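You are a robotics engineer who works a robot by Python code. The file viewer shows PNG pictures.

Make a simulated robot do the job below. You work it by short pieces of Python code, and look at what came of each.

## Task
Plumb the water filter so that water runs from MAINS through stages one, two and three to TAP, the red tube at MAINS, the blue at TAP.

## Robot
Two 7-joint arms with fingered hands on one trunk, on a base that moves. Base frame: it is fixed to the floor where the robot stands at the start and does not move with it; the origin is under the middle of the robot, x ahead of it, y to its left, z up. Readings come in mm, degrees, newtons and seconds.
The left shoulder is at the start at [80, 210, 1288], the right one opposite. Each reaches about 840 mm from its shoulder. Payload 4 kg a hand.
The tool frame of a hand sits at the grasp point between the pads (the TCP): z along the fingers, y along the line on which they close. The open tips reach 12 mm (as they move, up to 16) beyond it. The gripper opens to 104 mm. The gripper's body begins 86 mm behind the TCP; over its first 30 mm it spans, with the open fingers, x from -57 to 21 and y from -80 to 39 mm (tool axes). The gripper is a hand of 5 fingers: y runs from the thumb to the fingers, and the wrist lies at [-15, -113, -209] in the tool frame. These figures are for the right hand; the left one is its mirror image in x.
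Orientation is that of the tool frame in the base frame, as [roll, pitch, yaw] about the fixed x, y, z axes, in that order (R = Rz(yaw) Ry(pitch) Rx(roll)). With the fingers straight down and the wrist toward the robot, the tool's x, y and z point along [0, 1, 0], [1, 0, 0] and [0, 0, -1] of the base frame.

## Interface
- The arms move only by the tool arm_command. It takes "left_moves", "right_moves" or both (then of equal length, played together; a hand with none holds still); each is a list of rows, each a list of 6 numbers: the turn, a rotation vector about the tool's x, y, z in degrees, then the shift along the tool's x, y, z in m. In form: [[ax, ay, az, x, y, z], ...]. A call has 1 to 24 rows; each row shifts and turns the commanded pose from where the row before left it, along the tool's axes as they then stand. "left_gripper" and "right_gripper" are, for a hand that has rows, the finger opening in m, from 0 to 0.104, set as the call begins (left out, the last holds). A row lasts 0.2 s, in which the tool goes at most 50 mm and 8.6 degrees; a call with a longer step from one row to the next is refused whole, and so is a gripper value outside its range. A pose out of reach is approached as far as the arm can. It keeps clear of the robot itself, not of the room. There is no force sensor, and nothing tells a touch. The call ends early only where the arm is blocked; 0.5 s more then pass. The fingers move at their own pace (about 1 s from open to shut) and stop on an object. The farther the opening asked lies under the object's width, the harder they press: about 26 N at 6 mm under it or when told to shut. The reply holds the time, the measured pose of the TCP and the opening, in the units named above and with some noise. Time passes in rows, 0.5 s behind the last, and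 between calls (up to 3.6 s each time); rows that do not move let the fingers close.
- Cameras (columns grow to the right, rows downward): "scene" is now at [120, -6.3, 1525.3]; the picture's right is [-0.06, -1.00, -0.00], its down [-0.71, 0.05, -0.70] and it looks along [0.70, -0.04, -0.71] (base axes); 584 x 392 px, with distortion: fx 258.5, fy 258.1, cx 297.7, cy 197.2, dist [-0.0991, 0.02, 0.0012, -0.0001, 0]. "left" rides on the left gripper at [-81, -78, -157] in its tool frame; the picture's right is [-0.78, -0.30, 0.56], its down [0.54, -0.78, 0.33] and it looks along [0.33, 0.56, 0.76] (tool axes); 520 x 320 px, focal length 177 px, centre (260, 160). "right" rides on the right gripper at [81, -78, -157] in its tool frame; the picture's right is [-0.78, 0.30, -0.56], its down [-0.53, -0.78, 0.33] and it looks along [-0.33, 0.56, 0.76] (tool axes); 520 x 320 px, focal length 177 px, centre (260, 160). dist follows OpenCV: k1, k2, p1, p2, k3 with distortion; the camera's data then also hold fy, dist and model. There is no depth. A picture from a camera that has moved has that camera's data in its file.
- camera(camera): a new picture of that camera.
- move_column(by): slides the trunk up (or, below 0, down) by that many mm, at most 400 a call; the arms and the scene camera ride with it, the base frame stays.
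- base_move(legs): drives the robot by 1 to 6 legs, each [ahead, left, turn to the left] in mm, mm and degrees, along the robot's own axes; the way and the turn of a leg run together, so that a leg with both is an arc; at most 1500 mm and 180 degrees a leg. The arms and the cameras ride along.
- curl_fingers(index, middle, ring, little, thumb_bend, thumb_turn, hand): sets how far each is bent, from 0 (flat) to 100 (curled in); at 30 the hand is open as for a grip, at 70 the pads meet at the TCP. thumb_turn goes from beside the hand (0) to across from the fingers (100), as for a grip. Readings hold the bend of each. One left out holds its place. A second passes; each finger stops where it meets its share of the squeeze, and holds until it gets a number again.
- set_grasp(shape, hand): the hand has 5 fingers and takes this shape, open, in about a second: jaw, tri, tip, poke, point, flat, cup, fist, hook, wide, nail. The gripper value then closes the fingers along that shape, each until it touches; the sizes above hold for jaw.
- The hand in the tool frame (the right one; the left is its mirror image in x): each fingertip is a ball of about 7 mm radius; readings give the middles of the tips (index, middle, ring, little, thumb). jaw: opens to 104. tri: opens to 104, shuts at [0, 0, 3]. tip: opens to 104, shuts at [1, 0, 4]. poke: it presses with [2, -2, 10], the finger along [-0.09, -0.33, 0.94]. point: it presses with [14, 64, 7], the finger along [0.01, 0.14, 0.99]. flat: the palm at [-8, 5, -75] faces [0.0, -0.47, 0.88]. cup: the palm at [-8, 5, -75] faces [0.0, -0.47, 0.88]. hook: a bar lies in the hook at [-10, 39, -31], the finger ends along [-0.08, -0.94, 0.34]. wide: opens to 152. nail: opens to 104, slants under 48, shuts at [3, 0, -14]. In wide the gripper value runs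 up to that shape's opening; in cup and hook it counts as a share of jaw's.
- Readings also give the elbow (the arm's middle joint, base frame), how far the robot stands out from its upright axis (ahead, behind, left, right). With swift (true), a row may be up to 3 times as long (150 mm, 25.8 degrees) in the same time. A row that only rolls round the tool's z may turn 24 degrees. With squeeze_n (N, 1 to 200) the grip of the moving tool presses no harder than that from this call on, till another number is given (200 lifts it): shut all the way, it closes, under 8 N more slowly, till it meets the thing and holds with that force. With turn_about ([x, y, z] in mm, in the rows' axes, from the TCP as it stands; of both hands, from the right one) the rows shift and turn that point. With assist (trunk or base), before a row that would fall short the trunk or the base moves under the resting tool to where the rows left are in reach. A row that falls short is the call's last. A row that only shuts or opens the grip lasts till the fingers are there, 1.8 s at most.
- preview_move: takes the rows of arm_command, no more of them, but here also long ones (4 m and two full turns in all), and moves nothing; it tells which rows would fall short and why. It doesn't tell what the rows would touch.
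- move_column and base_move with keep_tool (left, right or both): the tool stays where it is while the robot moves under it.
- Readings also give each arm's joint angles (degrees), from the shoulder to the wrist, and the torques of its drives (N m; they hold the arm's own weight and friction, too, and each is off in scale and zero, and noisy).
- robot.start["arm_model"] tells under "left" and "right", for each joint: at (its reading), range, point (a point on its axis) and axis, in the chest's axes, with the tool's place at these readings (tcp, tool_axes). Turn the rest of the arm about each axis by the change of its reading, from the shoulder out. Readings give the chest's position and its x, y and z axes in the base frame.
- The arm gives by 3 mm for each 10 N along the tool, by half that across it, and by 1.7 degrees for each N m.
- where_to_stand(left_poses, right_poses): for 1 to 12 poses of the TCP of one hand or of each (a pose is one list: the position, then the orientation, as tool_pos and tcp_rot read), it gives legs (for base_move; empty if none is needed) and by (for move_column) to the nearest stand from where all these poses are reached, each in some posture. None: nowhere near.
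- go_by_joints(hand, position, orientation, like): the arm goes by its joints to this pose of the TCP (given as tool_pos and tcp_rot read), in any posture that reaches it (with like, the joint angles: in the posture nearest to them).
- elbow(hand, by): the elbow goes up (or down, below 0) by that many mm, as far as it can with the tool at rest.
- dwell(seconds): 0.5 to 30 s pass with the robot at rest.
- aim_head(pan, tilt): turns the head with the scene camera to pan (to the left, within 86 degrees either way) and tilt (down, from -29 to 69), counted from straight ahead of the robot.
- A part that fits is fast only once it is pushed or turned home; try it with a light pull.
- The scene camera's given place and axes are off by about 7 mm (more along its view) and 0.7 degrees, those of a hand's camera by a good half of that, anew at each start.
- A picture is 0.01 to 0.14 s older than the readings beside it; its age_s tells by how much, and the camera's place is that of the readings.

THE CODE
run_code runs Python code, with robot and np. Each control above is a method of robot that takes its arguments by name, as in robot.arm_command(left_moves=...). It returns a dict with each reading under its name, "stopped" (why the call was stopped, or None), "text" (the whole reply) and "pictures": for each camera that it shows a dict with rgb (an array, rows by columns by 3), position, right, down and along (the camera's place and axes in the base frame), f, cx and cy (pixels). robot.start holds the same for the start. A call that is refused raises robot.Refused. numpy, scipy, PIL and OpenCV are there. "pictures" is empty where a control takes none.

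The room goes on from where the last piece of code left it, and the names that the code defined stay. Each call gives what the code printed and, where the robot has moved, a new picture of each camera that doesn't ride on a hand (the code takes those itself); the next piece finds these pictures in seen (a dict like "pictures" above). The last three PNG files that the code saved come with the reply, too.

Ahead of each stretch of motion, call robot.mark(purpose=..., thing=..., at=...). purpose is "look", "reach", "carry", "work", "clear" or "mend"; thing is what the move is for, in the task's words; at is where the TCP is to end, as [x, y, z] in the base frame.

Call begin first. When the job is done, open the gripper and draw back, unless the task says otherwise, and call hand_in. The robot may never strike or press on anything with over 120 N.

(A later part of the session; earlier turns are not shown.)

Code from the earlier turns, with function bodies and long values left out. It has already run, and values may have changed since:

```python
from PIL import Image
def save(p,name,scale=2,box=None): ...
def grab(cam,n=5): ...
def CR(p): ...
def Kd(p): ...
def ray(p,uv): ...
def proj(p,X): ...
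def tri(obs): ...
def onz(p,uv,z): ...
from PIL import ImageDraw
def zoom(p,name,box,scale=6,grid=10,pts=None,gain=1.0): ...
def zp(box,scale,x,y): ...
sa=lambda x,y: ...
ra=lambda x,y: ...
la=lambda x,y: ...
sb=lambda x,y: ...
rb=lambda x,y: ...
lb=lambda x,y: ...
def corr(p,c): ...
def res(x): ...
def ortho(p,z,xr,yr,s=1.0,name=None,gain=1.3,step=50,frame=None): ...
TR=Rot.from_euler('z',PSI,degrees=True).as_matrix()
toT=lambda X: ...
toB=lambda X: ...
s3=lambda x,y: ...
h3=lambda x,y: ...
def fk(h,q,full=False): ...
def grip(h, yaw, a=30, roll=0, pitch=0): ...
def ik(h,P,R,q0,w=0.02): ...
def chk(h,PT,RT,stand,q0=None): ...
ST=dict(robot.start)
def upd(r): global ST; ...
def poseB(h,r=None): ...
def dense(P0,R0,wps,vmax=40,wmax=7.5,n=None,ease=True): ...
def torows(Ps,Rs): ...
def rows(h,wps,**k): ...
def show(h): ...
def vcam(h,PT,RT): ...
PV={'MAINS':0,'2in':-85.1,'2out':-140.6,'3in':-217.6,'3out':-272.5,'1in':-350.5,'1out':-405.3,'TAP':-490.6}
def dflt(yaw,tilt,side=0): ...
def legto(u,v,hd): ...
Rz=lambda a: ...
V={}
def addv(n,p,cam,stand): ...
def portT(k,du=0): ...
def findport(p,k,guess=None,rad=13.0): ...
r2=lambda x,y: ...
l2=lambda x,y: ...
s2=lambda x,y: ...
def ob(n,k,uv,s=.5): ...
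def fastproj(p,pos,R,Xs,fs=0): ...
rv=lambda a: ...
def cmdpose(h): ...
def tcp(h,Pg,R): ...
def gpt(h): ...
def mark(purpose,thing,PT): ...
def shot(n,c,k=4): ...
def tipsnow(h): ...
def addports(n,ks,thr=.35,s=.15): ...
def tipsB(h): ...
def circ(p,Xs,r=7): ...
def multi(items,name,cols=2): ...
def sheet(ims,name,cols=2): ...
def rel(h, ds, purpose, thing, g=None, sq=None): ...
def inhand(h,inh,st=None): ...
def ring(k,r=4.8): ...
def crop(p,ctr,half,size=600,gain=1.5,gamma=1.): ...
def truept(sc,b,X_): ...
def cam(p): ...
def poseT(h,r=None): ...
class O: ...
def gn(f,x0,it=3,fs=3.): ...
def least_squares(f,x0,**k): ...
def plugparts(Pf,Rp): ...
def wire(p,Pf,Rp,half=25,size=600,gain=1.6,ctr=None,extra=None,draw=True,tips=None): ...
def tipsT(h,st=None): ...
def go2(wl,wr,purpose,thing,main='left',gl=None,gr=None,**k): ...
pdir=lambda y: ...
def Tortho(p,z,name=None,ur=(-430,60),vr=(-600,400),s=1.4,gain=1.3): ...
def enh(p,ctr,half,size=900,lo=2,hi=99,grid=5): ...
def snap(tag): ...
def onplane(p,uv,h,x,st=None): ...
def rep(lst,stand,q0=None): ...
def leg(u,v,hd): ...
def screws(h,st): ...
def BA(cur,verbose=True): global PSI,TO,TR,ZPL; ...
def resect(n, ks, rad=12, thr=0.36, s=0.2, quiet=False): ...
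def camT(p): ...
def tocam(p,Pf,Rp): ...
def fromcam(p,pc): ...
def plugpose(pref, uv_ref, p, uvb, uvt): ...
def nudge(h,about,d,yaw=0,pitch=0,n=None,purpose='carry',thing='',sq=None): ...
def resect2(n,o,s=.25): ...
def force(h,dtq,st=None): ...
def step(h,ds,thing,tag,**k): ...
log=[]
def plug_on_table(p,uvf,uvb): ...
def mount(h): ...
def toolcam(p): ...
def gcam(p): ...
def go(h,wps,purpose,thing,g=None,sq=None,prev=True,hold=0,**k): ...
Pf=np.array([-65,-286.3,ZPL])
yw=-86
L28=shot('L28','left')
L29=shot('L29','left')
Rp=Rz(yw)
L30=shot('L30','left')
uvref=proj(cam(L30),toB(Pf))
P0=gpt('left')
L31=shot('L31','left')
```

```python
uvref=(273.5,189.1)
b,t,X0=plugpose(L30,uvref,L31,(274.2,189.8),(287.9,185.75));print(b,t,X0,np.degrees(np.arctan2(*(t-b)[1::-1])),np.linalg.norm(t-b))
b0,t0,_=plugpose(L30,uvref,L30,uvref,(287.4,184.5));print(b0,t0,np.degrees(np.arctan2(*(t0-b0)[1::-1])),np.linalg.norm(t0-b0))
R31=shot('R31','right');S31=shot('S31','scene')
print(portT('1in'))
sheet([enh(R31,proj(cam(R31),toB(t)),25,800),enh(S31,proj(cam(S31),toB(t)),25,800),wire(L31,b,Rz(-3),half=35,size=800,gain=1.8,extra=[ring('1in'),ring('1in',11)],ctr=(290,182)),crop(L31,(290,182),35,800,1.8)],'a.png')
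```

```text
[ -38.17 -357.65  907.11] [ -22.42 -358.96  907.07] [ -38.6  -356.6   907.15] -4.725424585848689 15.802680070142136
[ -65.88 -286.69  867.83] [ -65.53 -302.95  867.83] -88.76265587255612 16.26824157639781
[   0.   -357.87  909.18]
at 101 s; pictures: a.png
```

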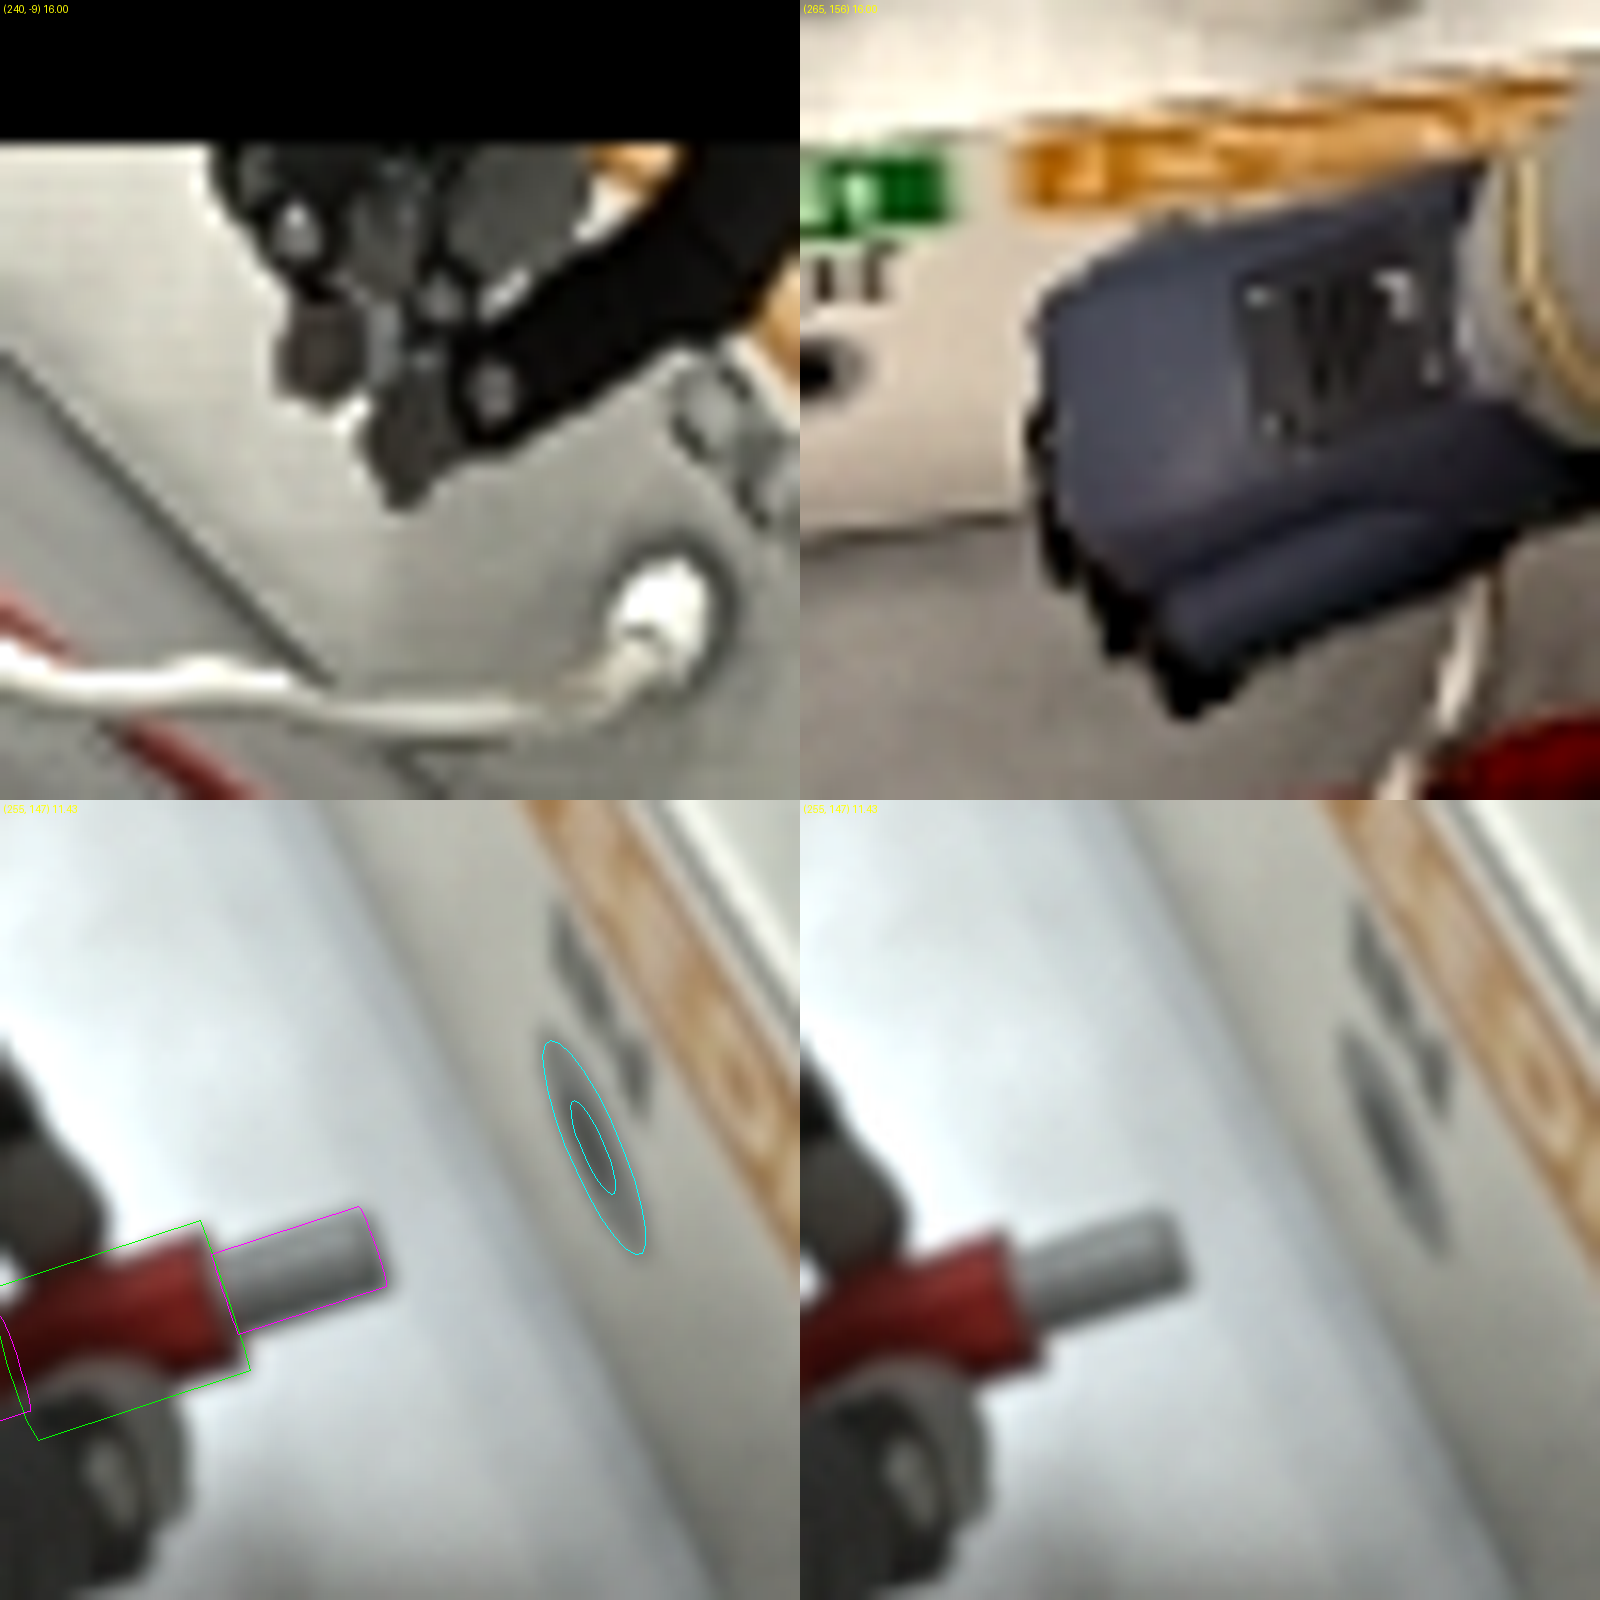

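```python
dT=gpt('left')-gcam(L31)
nudge('left',t+dT,np.array([-4.5,PV['1in'],909.3])-t,yaw=3,thing='red tube plug')
L32=shot('L32','left');resect('L32',['2out','3in','3out','1in'],thr=.3)
tq0=np.array(ST['left_joint torques'])
b,t,X0=plugpose(L30,uvref,L32,(274.2,189.8),(287.9,185.75));print(b,t,gcam(L32))
sheet([wire(L32,b,Rz(0),half=30,size=800,gain=1.8,extra=[ring('1in'),ring('1in',11)],ctr=(285,185)),crop(L32,(285,185),30,800,1.8)],'a.png')
```

```text
3 rows; err [ 0.3  -2.57  0.26] rot [-0.16 -0.21 -0.38] open 0.1 None q [-24.1, 56.2, 54.8, 51.9, -86.5, -89.4, 124.4]
  L32 2out [248.56  79.25] [-0.61  0.38] 0.51
  L32 3in [260.32 107.56] [-0.35  0.97] 0.36
  L32 3out [271.05 133.02] [-0.3   0.69] 0.38
  L32 1in [292.21 183.93] [0.16 1.75] 0.4
L32 e [0. 0. 0. 0. 0. 0.] []
[ -21.73 -360.41  910.47] [  -5.94 -360.91  910.47] [ -34.99 -357.9   911.48]
at 102 s; pictures: scene, a.png
```

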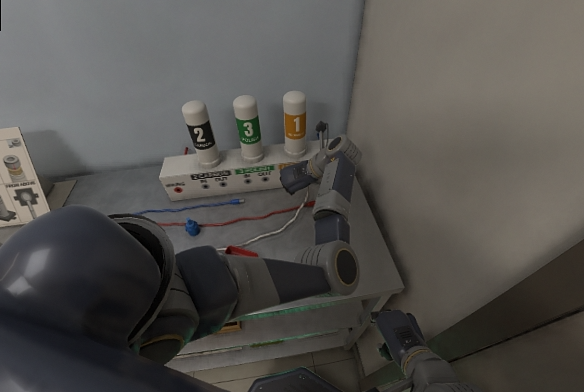

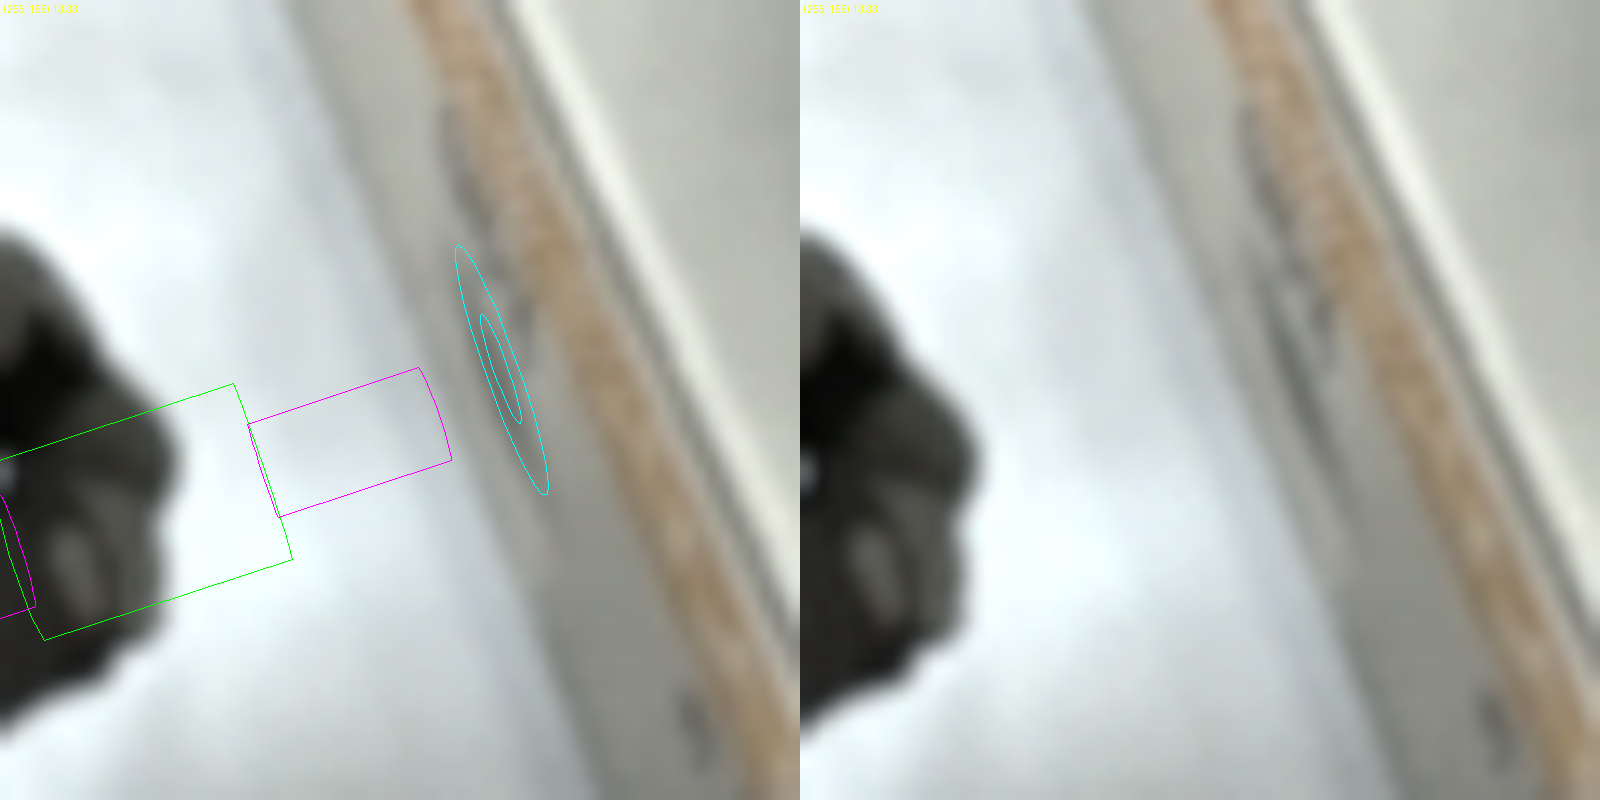

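```python
Image.fromarray(np.clip(L32['rgb']*1.3,0,255).astype(np.uint8)).resize((1560,960),Image.BICUBIC).save('a.png')
R32=shot('R32','right');S32=shot('S32','scene')
Image.fromarray(np.clip(R32['rgb']*1.3,0,255).astype(np.uint8)).resize((1560,960),Image.BICUBIC).save('b.png')
for n in['L0','L1','L4','L14','L15','L16','L21','L22','L30','L31','L32']:
    st=V[n]['st'];print(n,st['left_opening'],st['left_fingertips'],st['left_bend'])
sheet([crop(V[n],(250,185),60,600,2.) for n in['L1','L14','L22','L31']],'c.png')
```

```text
L0 103.8 [[-6.1, 57.7, 2.8], [10.8, 58.9, 4.3], [28.8, 59.9, -0.4], [42.7, 56.4, -18.9], [-0.2, -58.9, 2.4]] [30.0, 30.0, 30.0, 30.0, 30.0, 97.0]
L1 28.0 [[-1.0, 9.9, 1.1], [8.9, -3.5, -49.7], [25.0, -7.0, -57.0], [36.9, -8.3, -62.6], [-2.0, -13.8, 0.0]] [70.0, 94.0, 96.0, 97.0, 60.0, 100.0]
L4 35.4 [[0.6, 24.1, 4.2], [9.0, -3.9, -47.1], [25.5, -7.1, -54.4], [37.0, -9.1, -62.5], [0.5, -25.0, 3.0]] [57.0, 93.0, 95.0, 96.0, 56.0, 100.0]
L14 26.2 [[-3.0, 20.2, -12.8], [9.2, -3.6, -47.0], [25.0, -6.2, -55.6], [36.8, -7.8, -62.4], [-1.8, -21.0, -15.3]] [71.0, 93.0, 95.0, 96.0, 50.0, 100.0]
L15 29.2 [[-0.8, 21.9, 3.6], [8.2, -3.9, -47.9], [25.0, -6.2, -55.6], [36.8, -7.8, -62.4], [0.0, -22.4, 3.2]] [58.0, 93.0, 95.0, 96.0, 59.0, 100.0]
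L16 9.4 [[-0.7, 14.1, 3.8], [9.0, -2.7, -57.0], [24.4, -4.6, -64.5], [36.8, -5.8, -69.1], [-0.1, -12.6, 2.9]] [64.0, 99.0, 100.0, 100.0, 67.0, 100.0]
L21 12.3 [[-1.3, 11.0, 4.1], [7.7, -3.8, -53.0], [25.4, -6.8, -60.7], [35.9, -6.2, -67.6], [0.0, -14.9, 1.5]] [67.0, 97.0, 99.0, 100.0, 64.0, 100.0]
L22 10.5 [[-1.3, 11.0, 4.1], [7.7, -2.9, -58.2], [24.8, -4.0, -65.0], [37.3, -5.9, -71.1], [-0.2, -14.9, 3.4]] [66.0, 100.0, 100.0, 100.0, 64.0, 100.0]
L30 11.3 [[-1.0, 11.6, 4.2], [8.0, -2.9, -49.4], [25.1, -6.9, -57.2], [36.2, -7.7, -64.7], [0.0, -12.2, 3.0]] [66.0, 94.0, 96.0, 98.0, 66.0, 100.0]
L31 10.3 [[-1.0, 11.6, 4.2], [8.6, -2.2, -58.5], [24.7, -3.6, -65.5], [37.2, -5.9, -70.8], [-0.7, -13.4, 2.8]] [65.0, 100.0, 100.0, 100.0, 66.0, 100.0]
L32 0.1 [[-1.5, 3.6, 4.0], [6.9, -3.8, -57.2], [24.5, -5.3, -64.6], [36.3, -7.6, -69.5], [2.4, -3.3, 1.9]] [70.0, 100.0, 100.0, 100.0, 70.0, 100.0]
at 105 s; pictures: a.png, b.png, c.png
```

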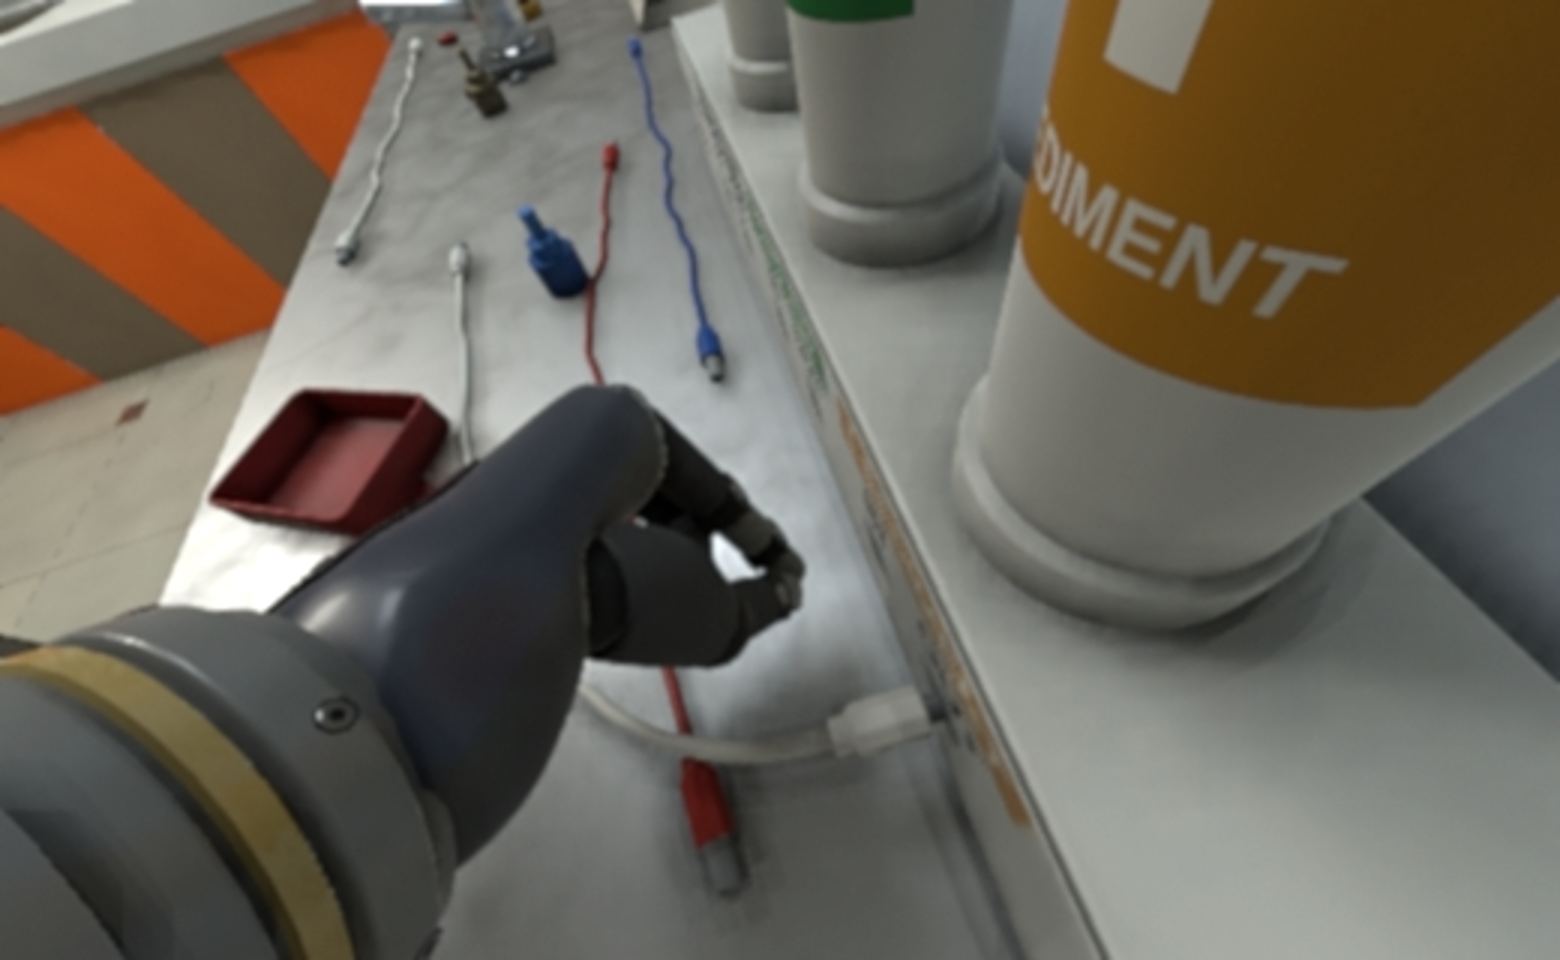

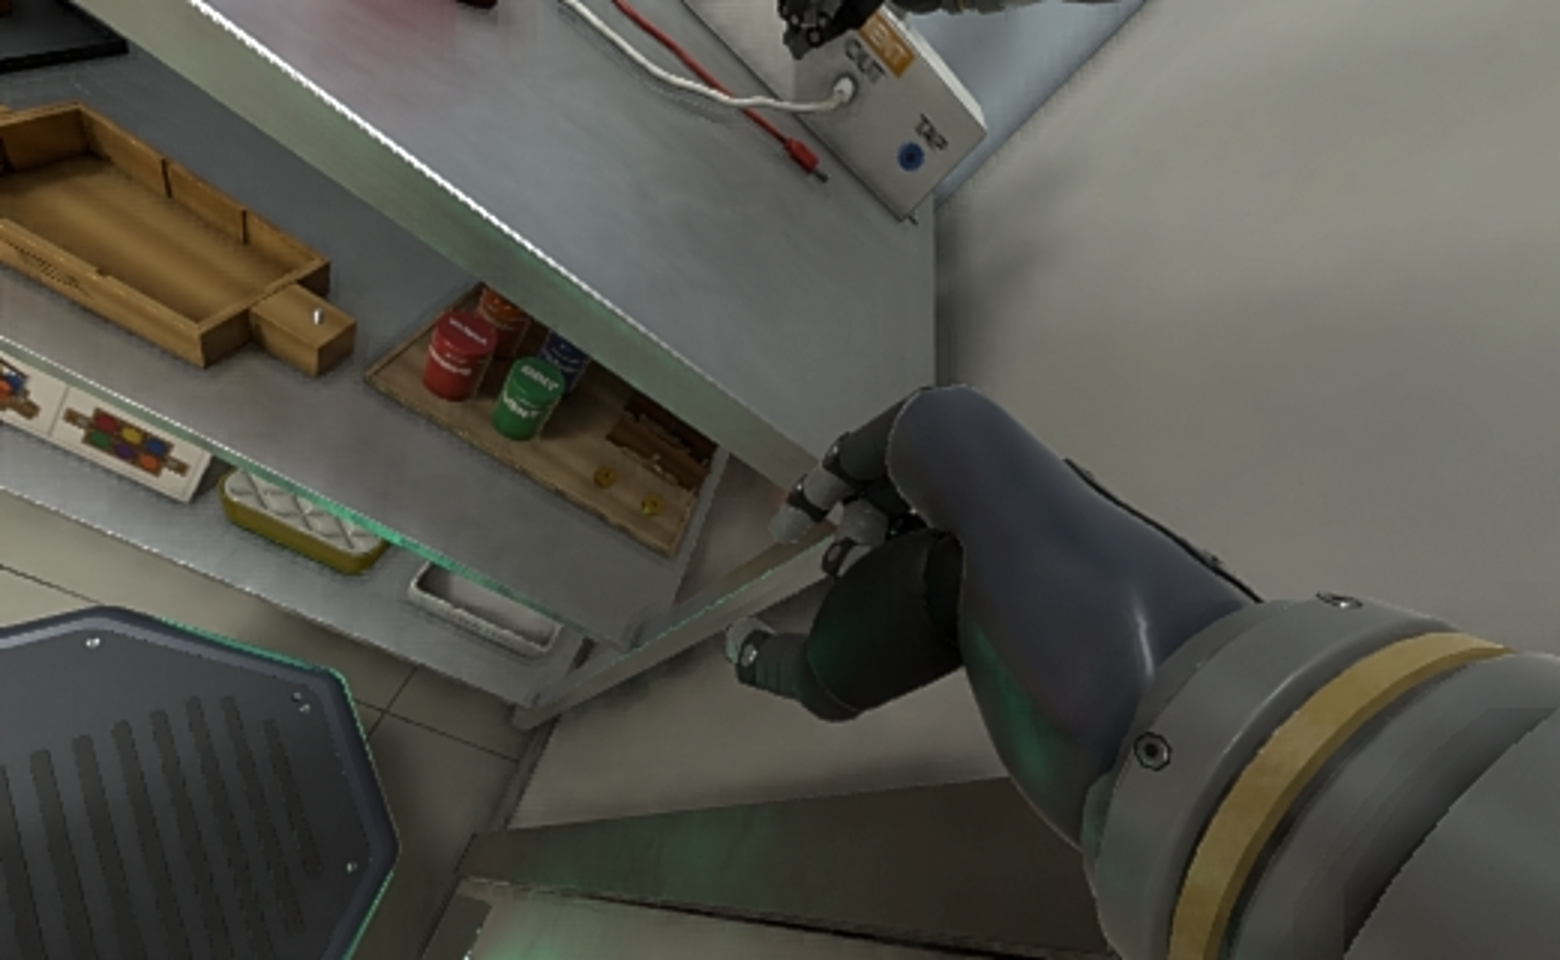

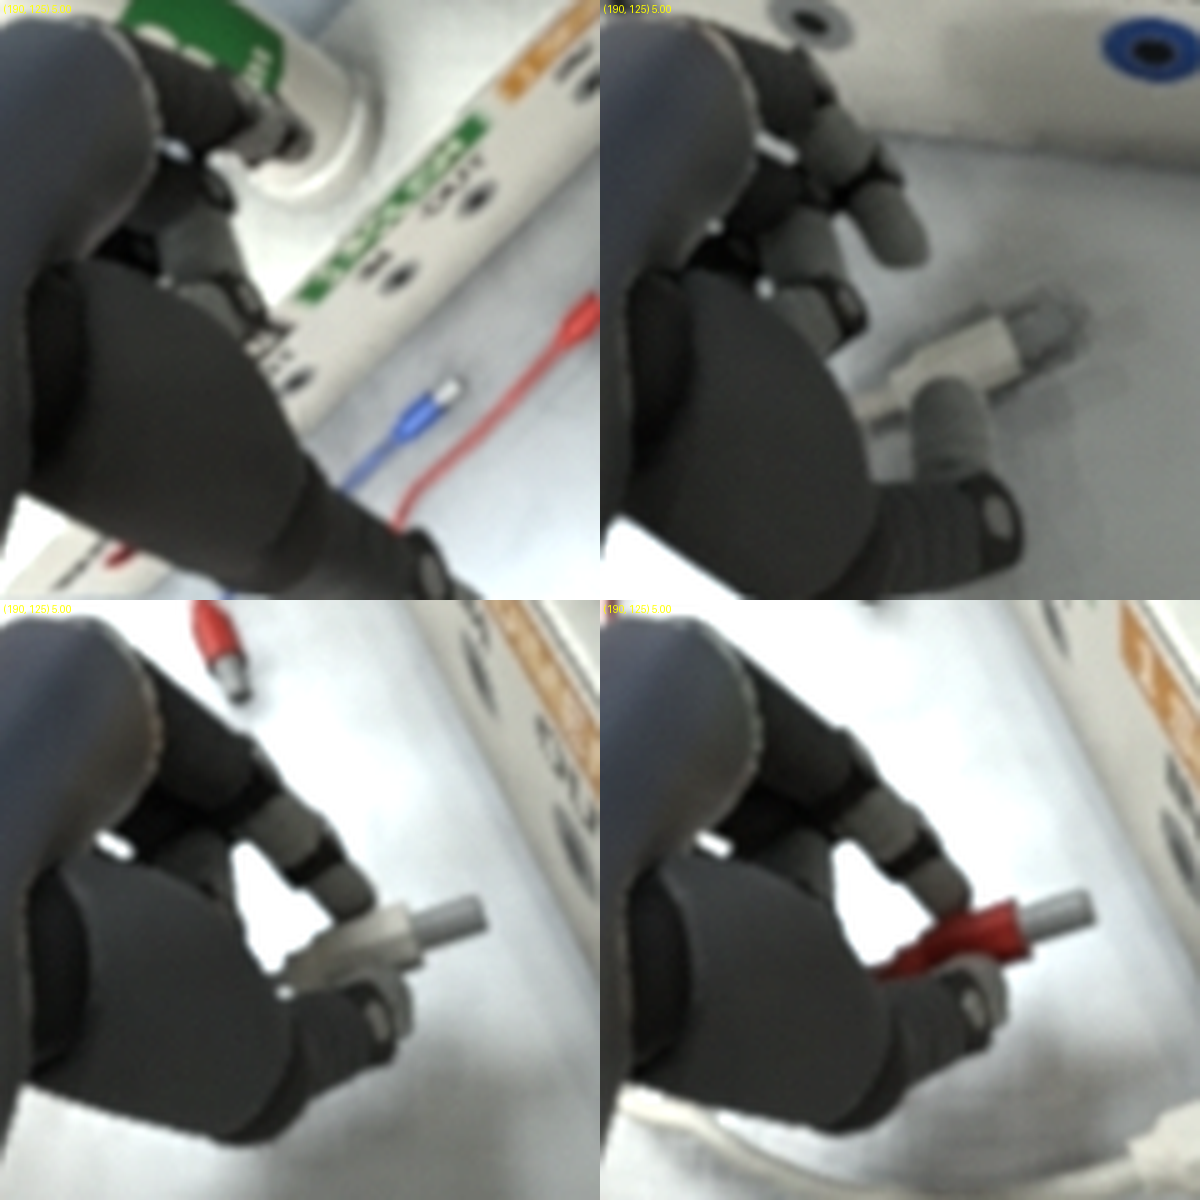

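```python
ims=[]
for n in['L6','L10','L11','L12','L16','L17','L21','L22','L23','L24','L30','L31']:
    im=enh(V[n],(270,190),22,440);d=ImageDraw.Draw(im);d.text((200,3),n+' t=%.1f'%V[n]['st']['t'],fill=(255,255,0))
    for x in range(250,292,5):
        for y in range(170,212,5):
            X,Y=(x+.5-248)*10,(y+.5-168)*10;d.ellipse([X-1,Y-1,X+1,Y+1],fill=(0,255,255))
    ims.append(im)
sheet(ims,'a.png',4)
```

```text
at 105 s; pictures: a.png
```

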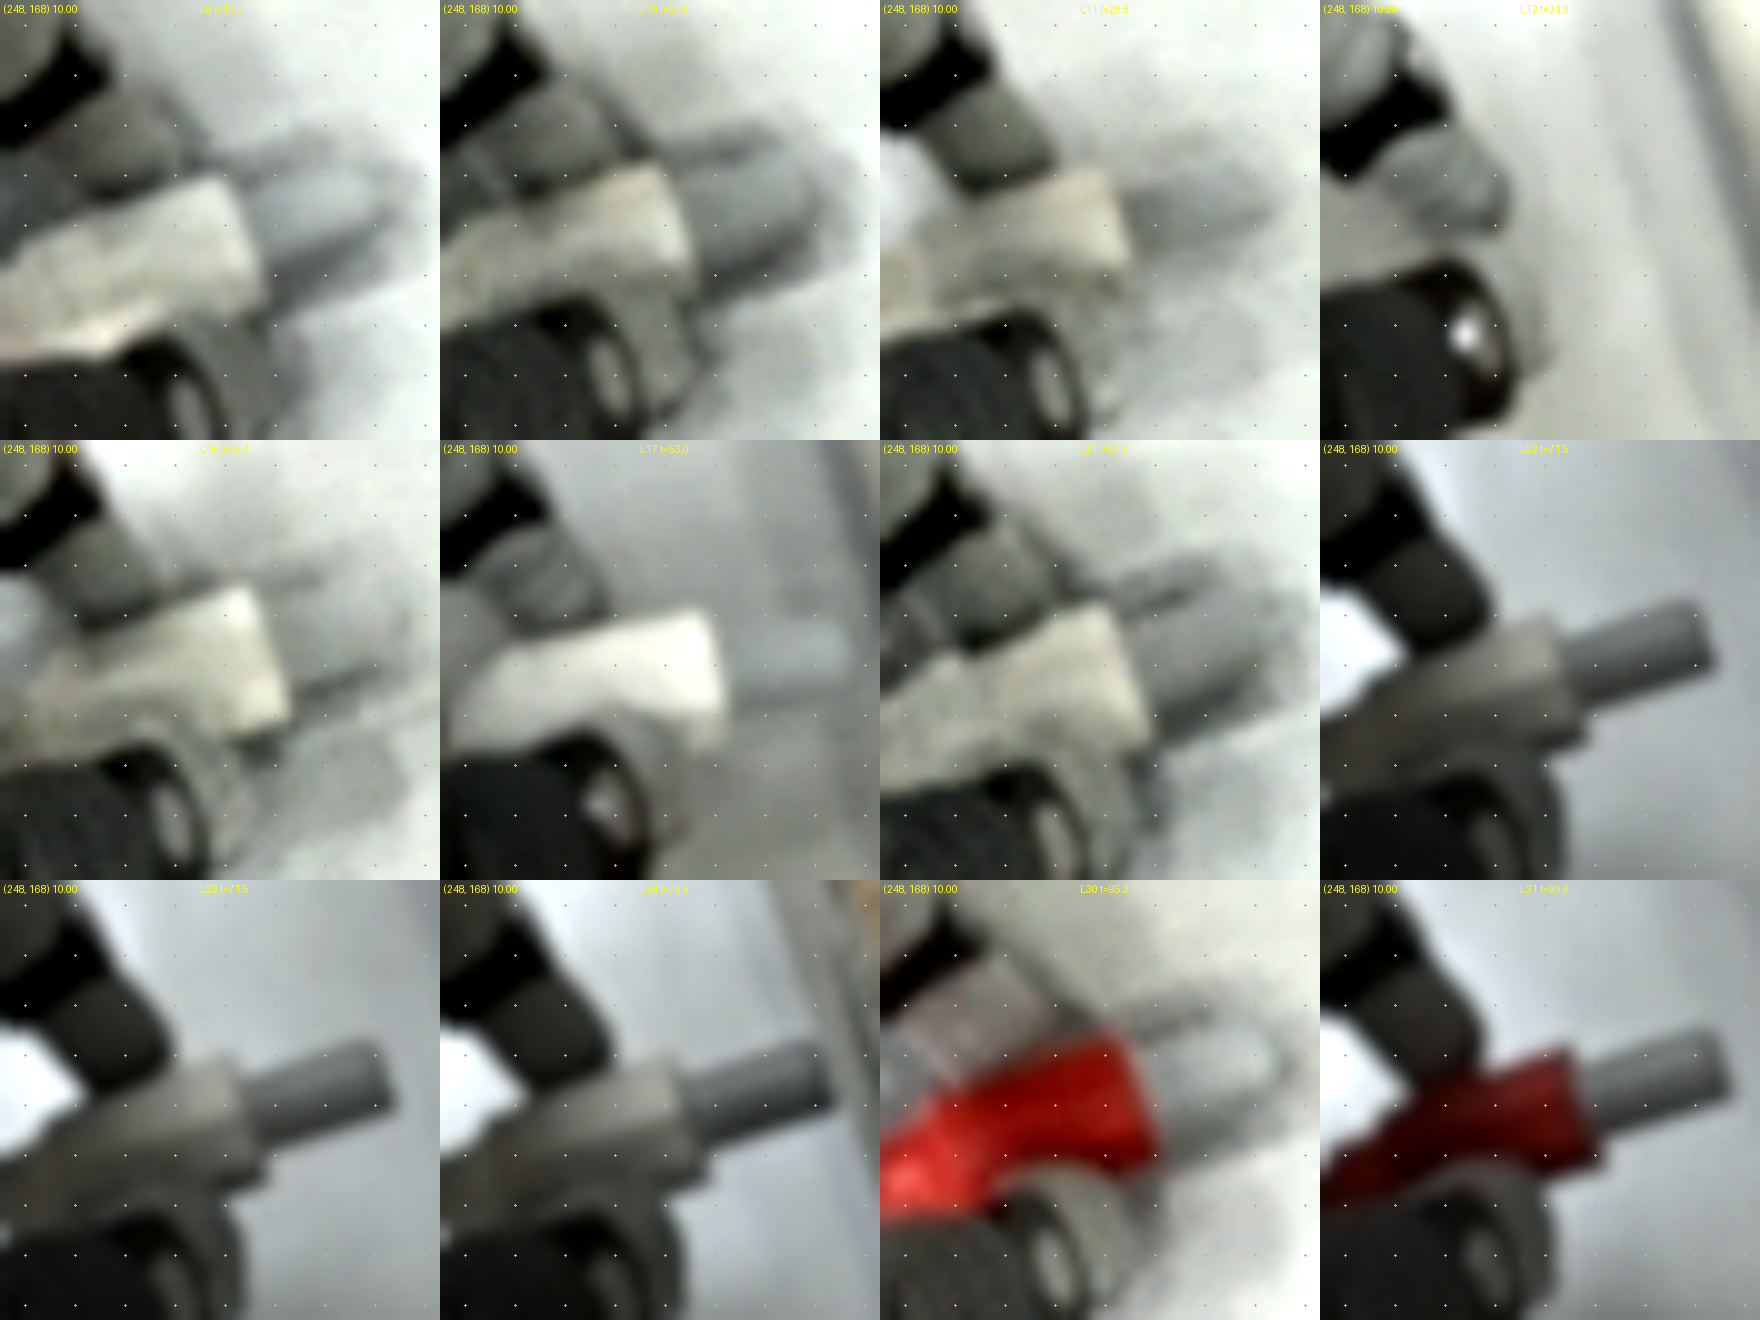

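```python
ims=[]
for n in [k for k in V if k.startswith('R') and 'st' in V[k]]:
    p=V[n];P,R=poseT('left',p['st']);o,Rc=camT(p);X=P+R@np.array([10,0,-40.])
    d=R.T@(o-X);uv=proj(cam(p),toB(X));ok=(Rc.T@(X-o))[2]>0 and 0<uv[0]<520 and 0<uv[1]<320
    print(n,np.round(uv),'dist %.0f'%np.linalg.norm(d),np.round(d/np.linalg.norm(d),2),ok,p['st']['left_opening'])
    if ok and np.linalg.norm(d)<450:
        im=crop(p,uv,50,500,2.2,.8);ImageDraw.Draw(im).text((250,3),n,fill=(255,255,0));ims.append(im)
print(len(ims))
sheet(ims[:16],'a.png',4)
```

```text
R0 [ -19. -497.] dist 386 [-0.69 -0.72 -0.1 ] False 103.8
R1 [106.  93.] dist 307 [-0.61 -0.74 -0.28] True 28.0
R2 [114.  67.] dist 289 [-0.59 -0.79 -0.19] True 28.0
R3 [114.  67.] dist 288 [-0.59 -0.79 -0.19] True 28.0
R4 [115.  67.] dist 288 [-0.59 -0.79 -0.19] True 35.4
R5 [107.  97.] dist 308 [-0.61 -0.73 -0.3 ] True 35.6
R6 [107.  98.] dist 309 [-0.61 -0.73 -0.3 ] True 9.9
R7 [224. 112.] dist 366 [ 0.63 -0.19 -0.75] True 3.8
R8 [243. 124.] dist 430 [ 0.22 -0.76 -0.61] True 33.7
R9 [242. 124.] dist 433 [ 0.27 -0.72 -0.64] True 34.4
R11 [245. 115.] dist 419 [ 0.33 -0.77 -0.54] True 10.8
R12 [228.  92.] dist 439 [ 0.7  -0.18 -0.69] True 10.2
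R13 [229.  92.] dist 439 [ 0.7  -0.17 -0.69] True 10.2
R14 [243. 111.] dist 436 [ 0.41 -0.73 -0.55] True 26.2
R15 [235. 116.] dist 439 [ 0.36 -0.71 -0.61] True 29.2
R17 [230.  93.] dist 431 [ 0.7  -0.14 -0.7 ] True 9.2
R18 [230.  93.] dist 431 [ 0.7  -0.15 -0.7 ] True 0.0
R19 [231.  94.] dist 429 [ 0.7  -0.14 -0.7 ] True 0.0
R20 [287.  51.] dist 525 [ 0.38 -0.83 -0.4 ] True 31.2
R22 [289.  20.] dist 536 [ 0.83  0.03 -0.55] True 10.5
R24 [288.  20.] dist 553 [ 0.83  0.1  -0.55] True 10.6
R26 [289.  19.] dist 573 [ 0.83  0.1  -0.54] True 10.5
Rb [289.  21.] dist 550 [ 0.83  0.1  -0.56] True 21.9
R31 [269.   2.] dist 536 [ 0.83 -0.07 -0.56] True 10.3
R32 [273.   1.] dist 553 [ 0.83 -0.02 -0.55] True 0.1
17
at 105 s; pictures: a.png
```

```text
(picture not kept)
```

```python
def raytool(n,uv,h='left'):
    p=V[n];Ln=V.get('L'+n[1:]) if h=='left' else None
    P,R=toolcam(Ln) if Ln is not None else poseT(h,p['st'])
    o,v=ray(cam(p),uv);return R.T@(toT(o)-P),R.T@(TR.T@v)
def tritool(obs,h='left'):
    A=np.zeros((3,3));b=np.zeros(3);rs=[raytool(n,uv,h) for n,uv in obs]
    for o,v in rs: M=np.eye(3)-np.outer(v,v);A+=M;b+=M@o
    X=np.linalg.solve(A,b);return X,[round(float(np.linalg.norm(np.cross(X-o,v))),1) for o,v in rs]
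k=.966
def pp(org,tile,xy): return (org[0]+(xy[0]/k-tile[0]*500)/5-.5,org[1]+(xy[1]/k-tile[1]*500)/5-.5)
obs=[('R18',pp((180,43),(3,3),(1651,1757))),('R17',pp((180,43),(2,3),(1173,1756))),('R14',pp((193,61),(0,3),(155,1670))),('R15',pp((185,66),(1,3),(629,1672))),('R9',pp((191,73),(0,2),(160,1196))),('R7',pp((174,61),(2,1),(1177,810))),('R12',pp((178,41),(2,2),(1171,1274))),('R11',pp((195,65),(1,2),(641,1203)))]
print('little PIP',tritool(obs))
print('little DIP',tritool([('R18',pp((180,43),(3,3),(1697,1746))),('R7',pp((174,61),(2,1),(1222,775))),('R12',pp((178,41),(2,2),(1213,1260)))]))
print('middle DIP',tritool([('R4',pp((64,16),(3,0),(1754,291))),('R5',pp((57,47),(0,1),(296,768))),('L14',(239,187))]))
print('index PIP',tritool([('R4',pp((64,16),(3,0),(1884,272))),('R5',pp((57,47),(0,1),(428,738))),('L4',(241,162))]))
ims=[]
for n in['R17','R18','R22','R24','R31','R14']:
    p=V[n];P,R=toolcam(V['L'+n[1:]]);uv=proj(cam(p),toB(P+R@np.array([20,0,-20.])))
    im=crop(p,uv,30,600,2.5,.75);d=ImageDraw.Draw(im);b=(int(uv[0]-30),int(uv[1]-30))
    for X in np.array(p['st']['left_fingertips']):
        q=(proj(cam(p),toB(P+R@X))+.5-b)*10;d.ellipse([q[0]-4,q[1]-4,q[0]+4,q[1]+4],outline=(255,255,0))
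    d.text((300,3),n,fill=(255,0,0));ims.append(im)
sheet(ims,'a.png',3)
```

```text
little PIP (array([ 53.86,   9.93, -46.85]), [2.3, 1.1, 1.2, 6.4, 0.4, 3.7, 1.0, 6.1])
little DIP (array([-3.33,  4.14,  5.87]), [2.2, 0.8, 2.1])
middle DIP (array([  1.82,  -0.59, -32.58]), [1.0, 0.8, 1.8])
index PIP (array([-17.22,  20.89, -37.95]), [2.9, 4.9, 7.7])
at 105 s; pictures: a.png
```

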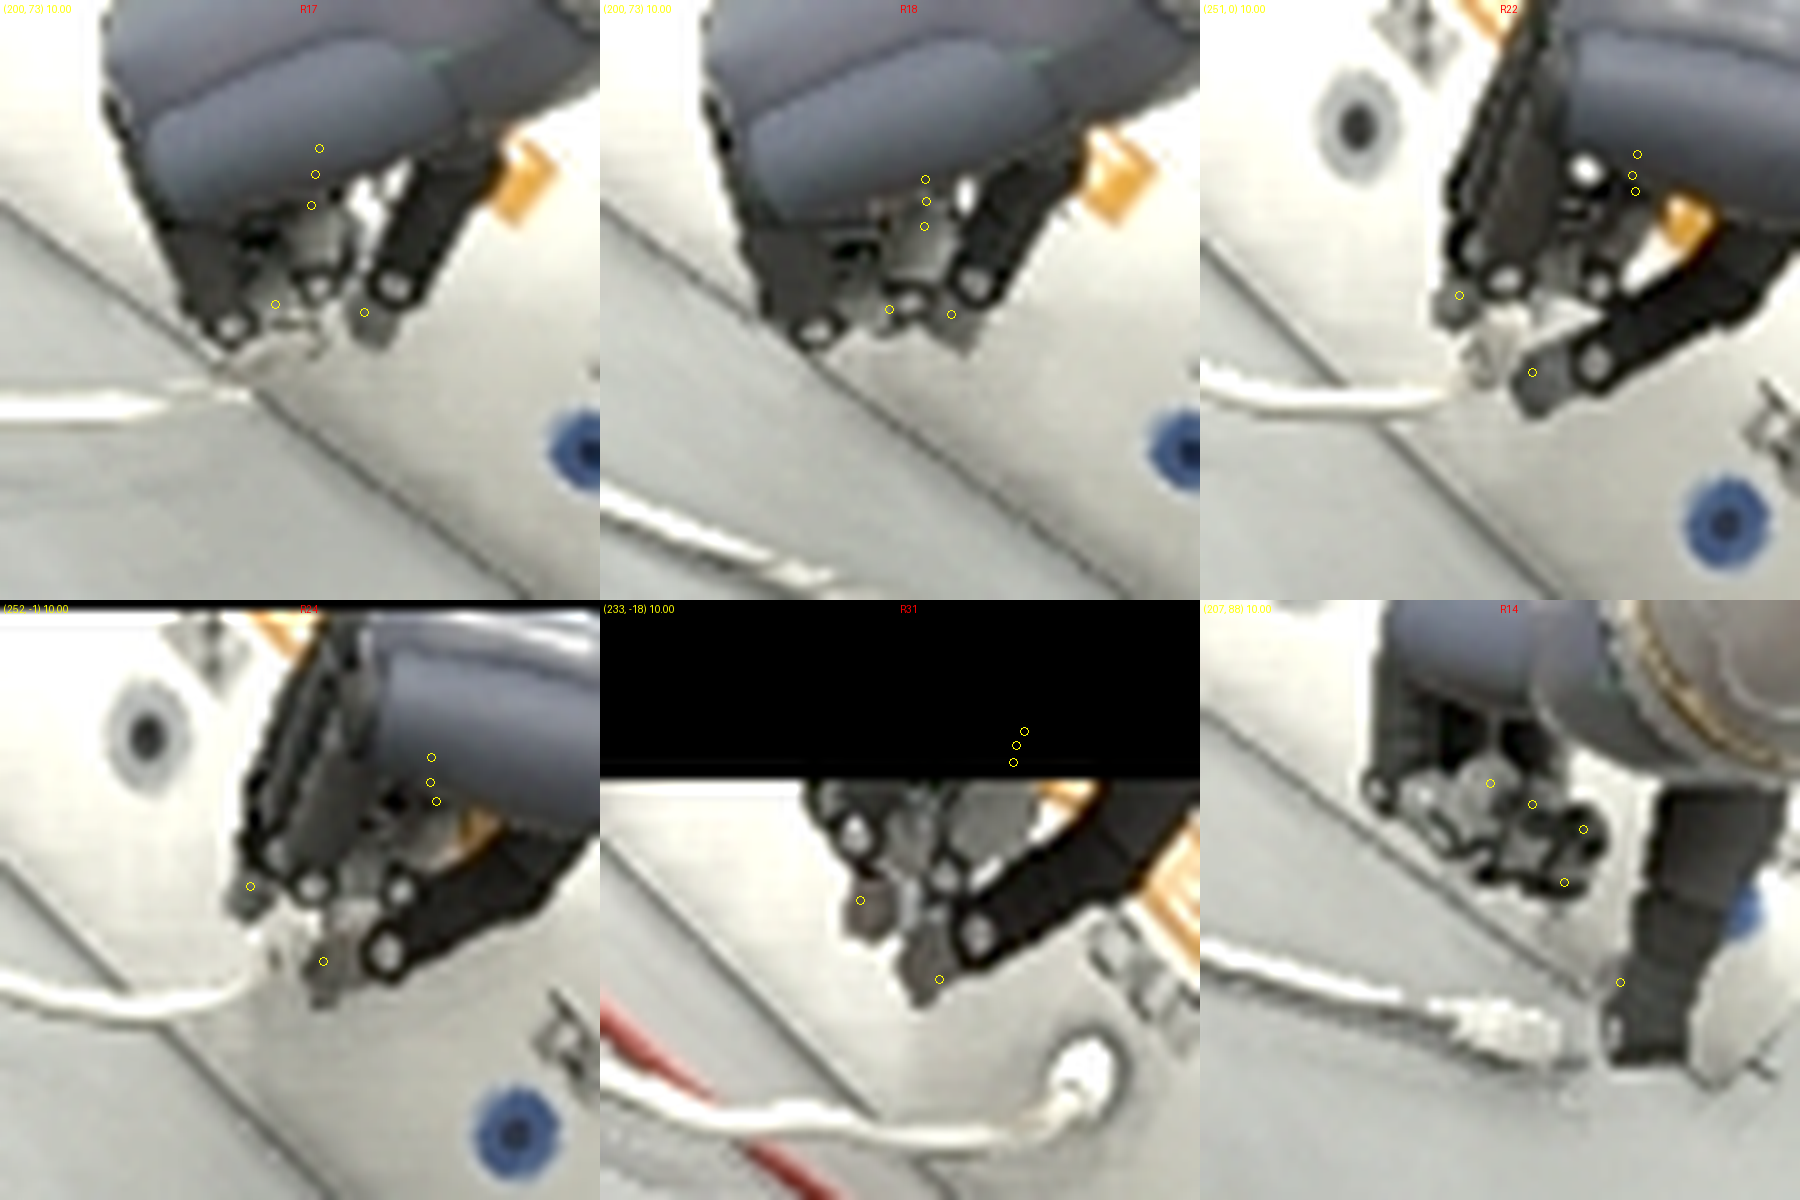

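```python
ims=[]
for n,ctr,hf in[('L14',(258,195),45),('L15',(258,195),45),('R3',(118,100),22),('R4',(118,102),22),('R6',(122,132),22),('R14',(245,125),22)]:
    im=enh(V[n],ctr,hf,600);ImageDraw.Draw(im).text((300,3),n,fill=(255,0,0));ims.append(im)
sheet(ims,'a.png',3)
L33=shot('L33','left');resect('L33',['2out','3in','3out','1in'],thr=.45)
zoom(L33,'b.png',(180,200,340,320),scale=10,gain=1.8)
Tortho(L33,864,'c.png',ur=(-300,20),vr=(-520,200),s=2.2)
```

```text
L33 2out [248.72  79.77] [-0.48  0.89] 0.55
  L33 3in [260.28 107.33] [-0.44  0.72] 0.36
  L33 3out [271.11 133.03] [-0.32  0.66] 0.38
  L33 1in [292.33 184.02] [0.18 1.78] 0.39
L33 e [ 0.05  0.06  0.05  0.12 -1.29  1.51] ['3in', '3out', '1in']
at 107 s; pictures: a.png, b.png, c.png
```

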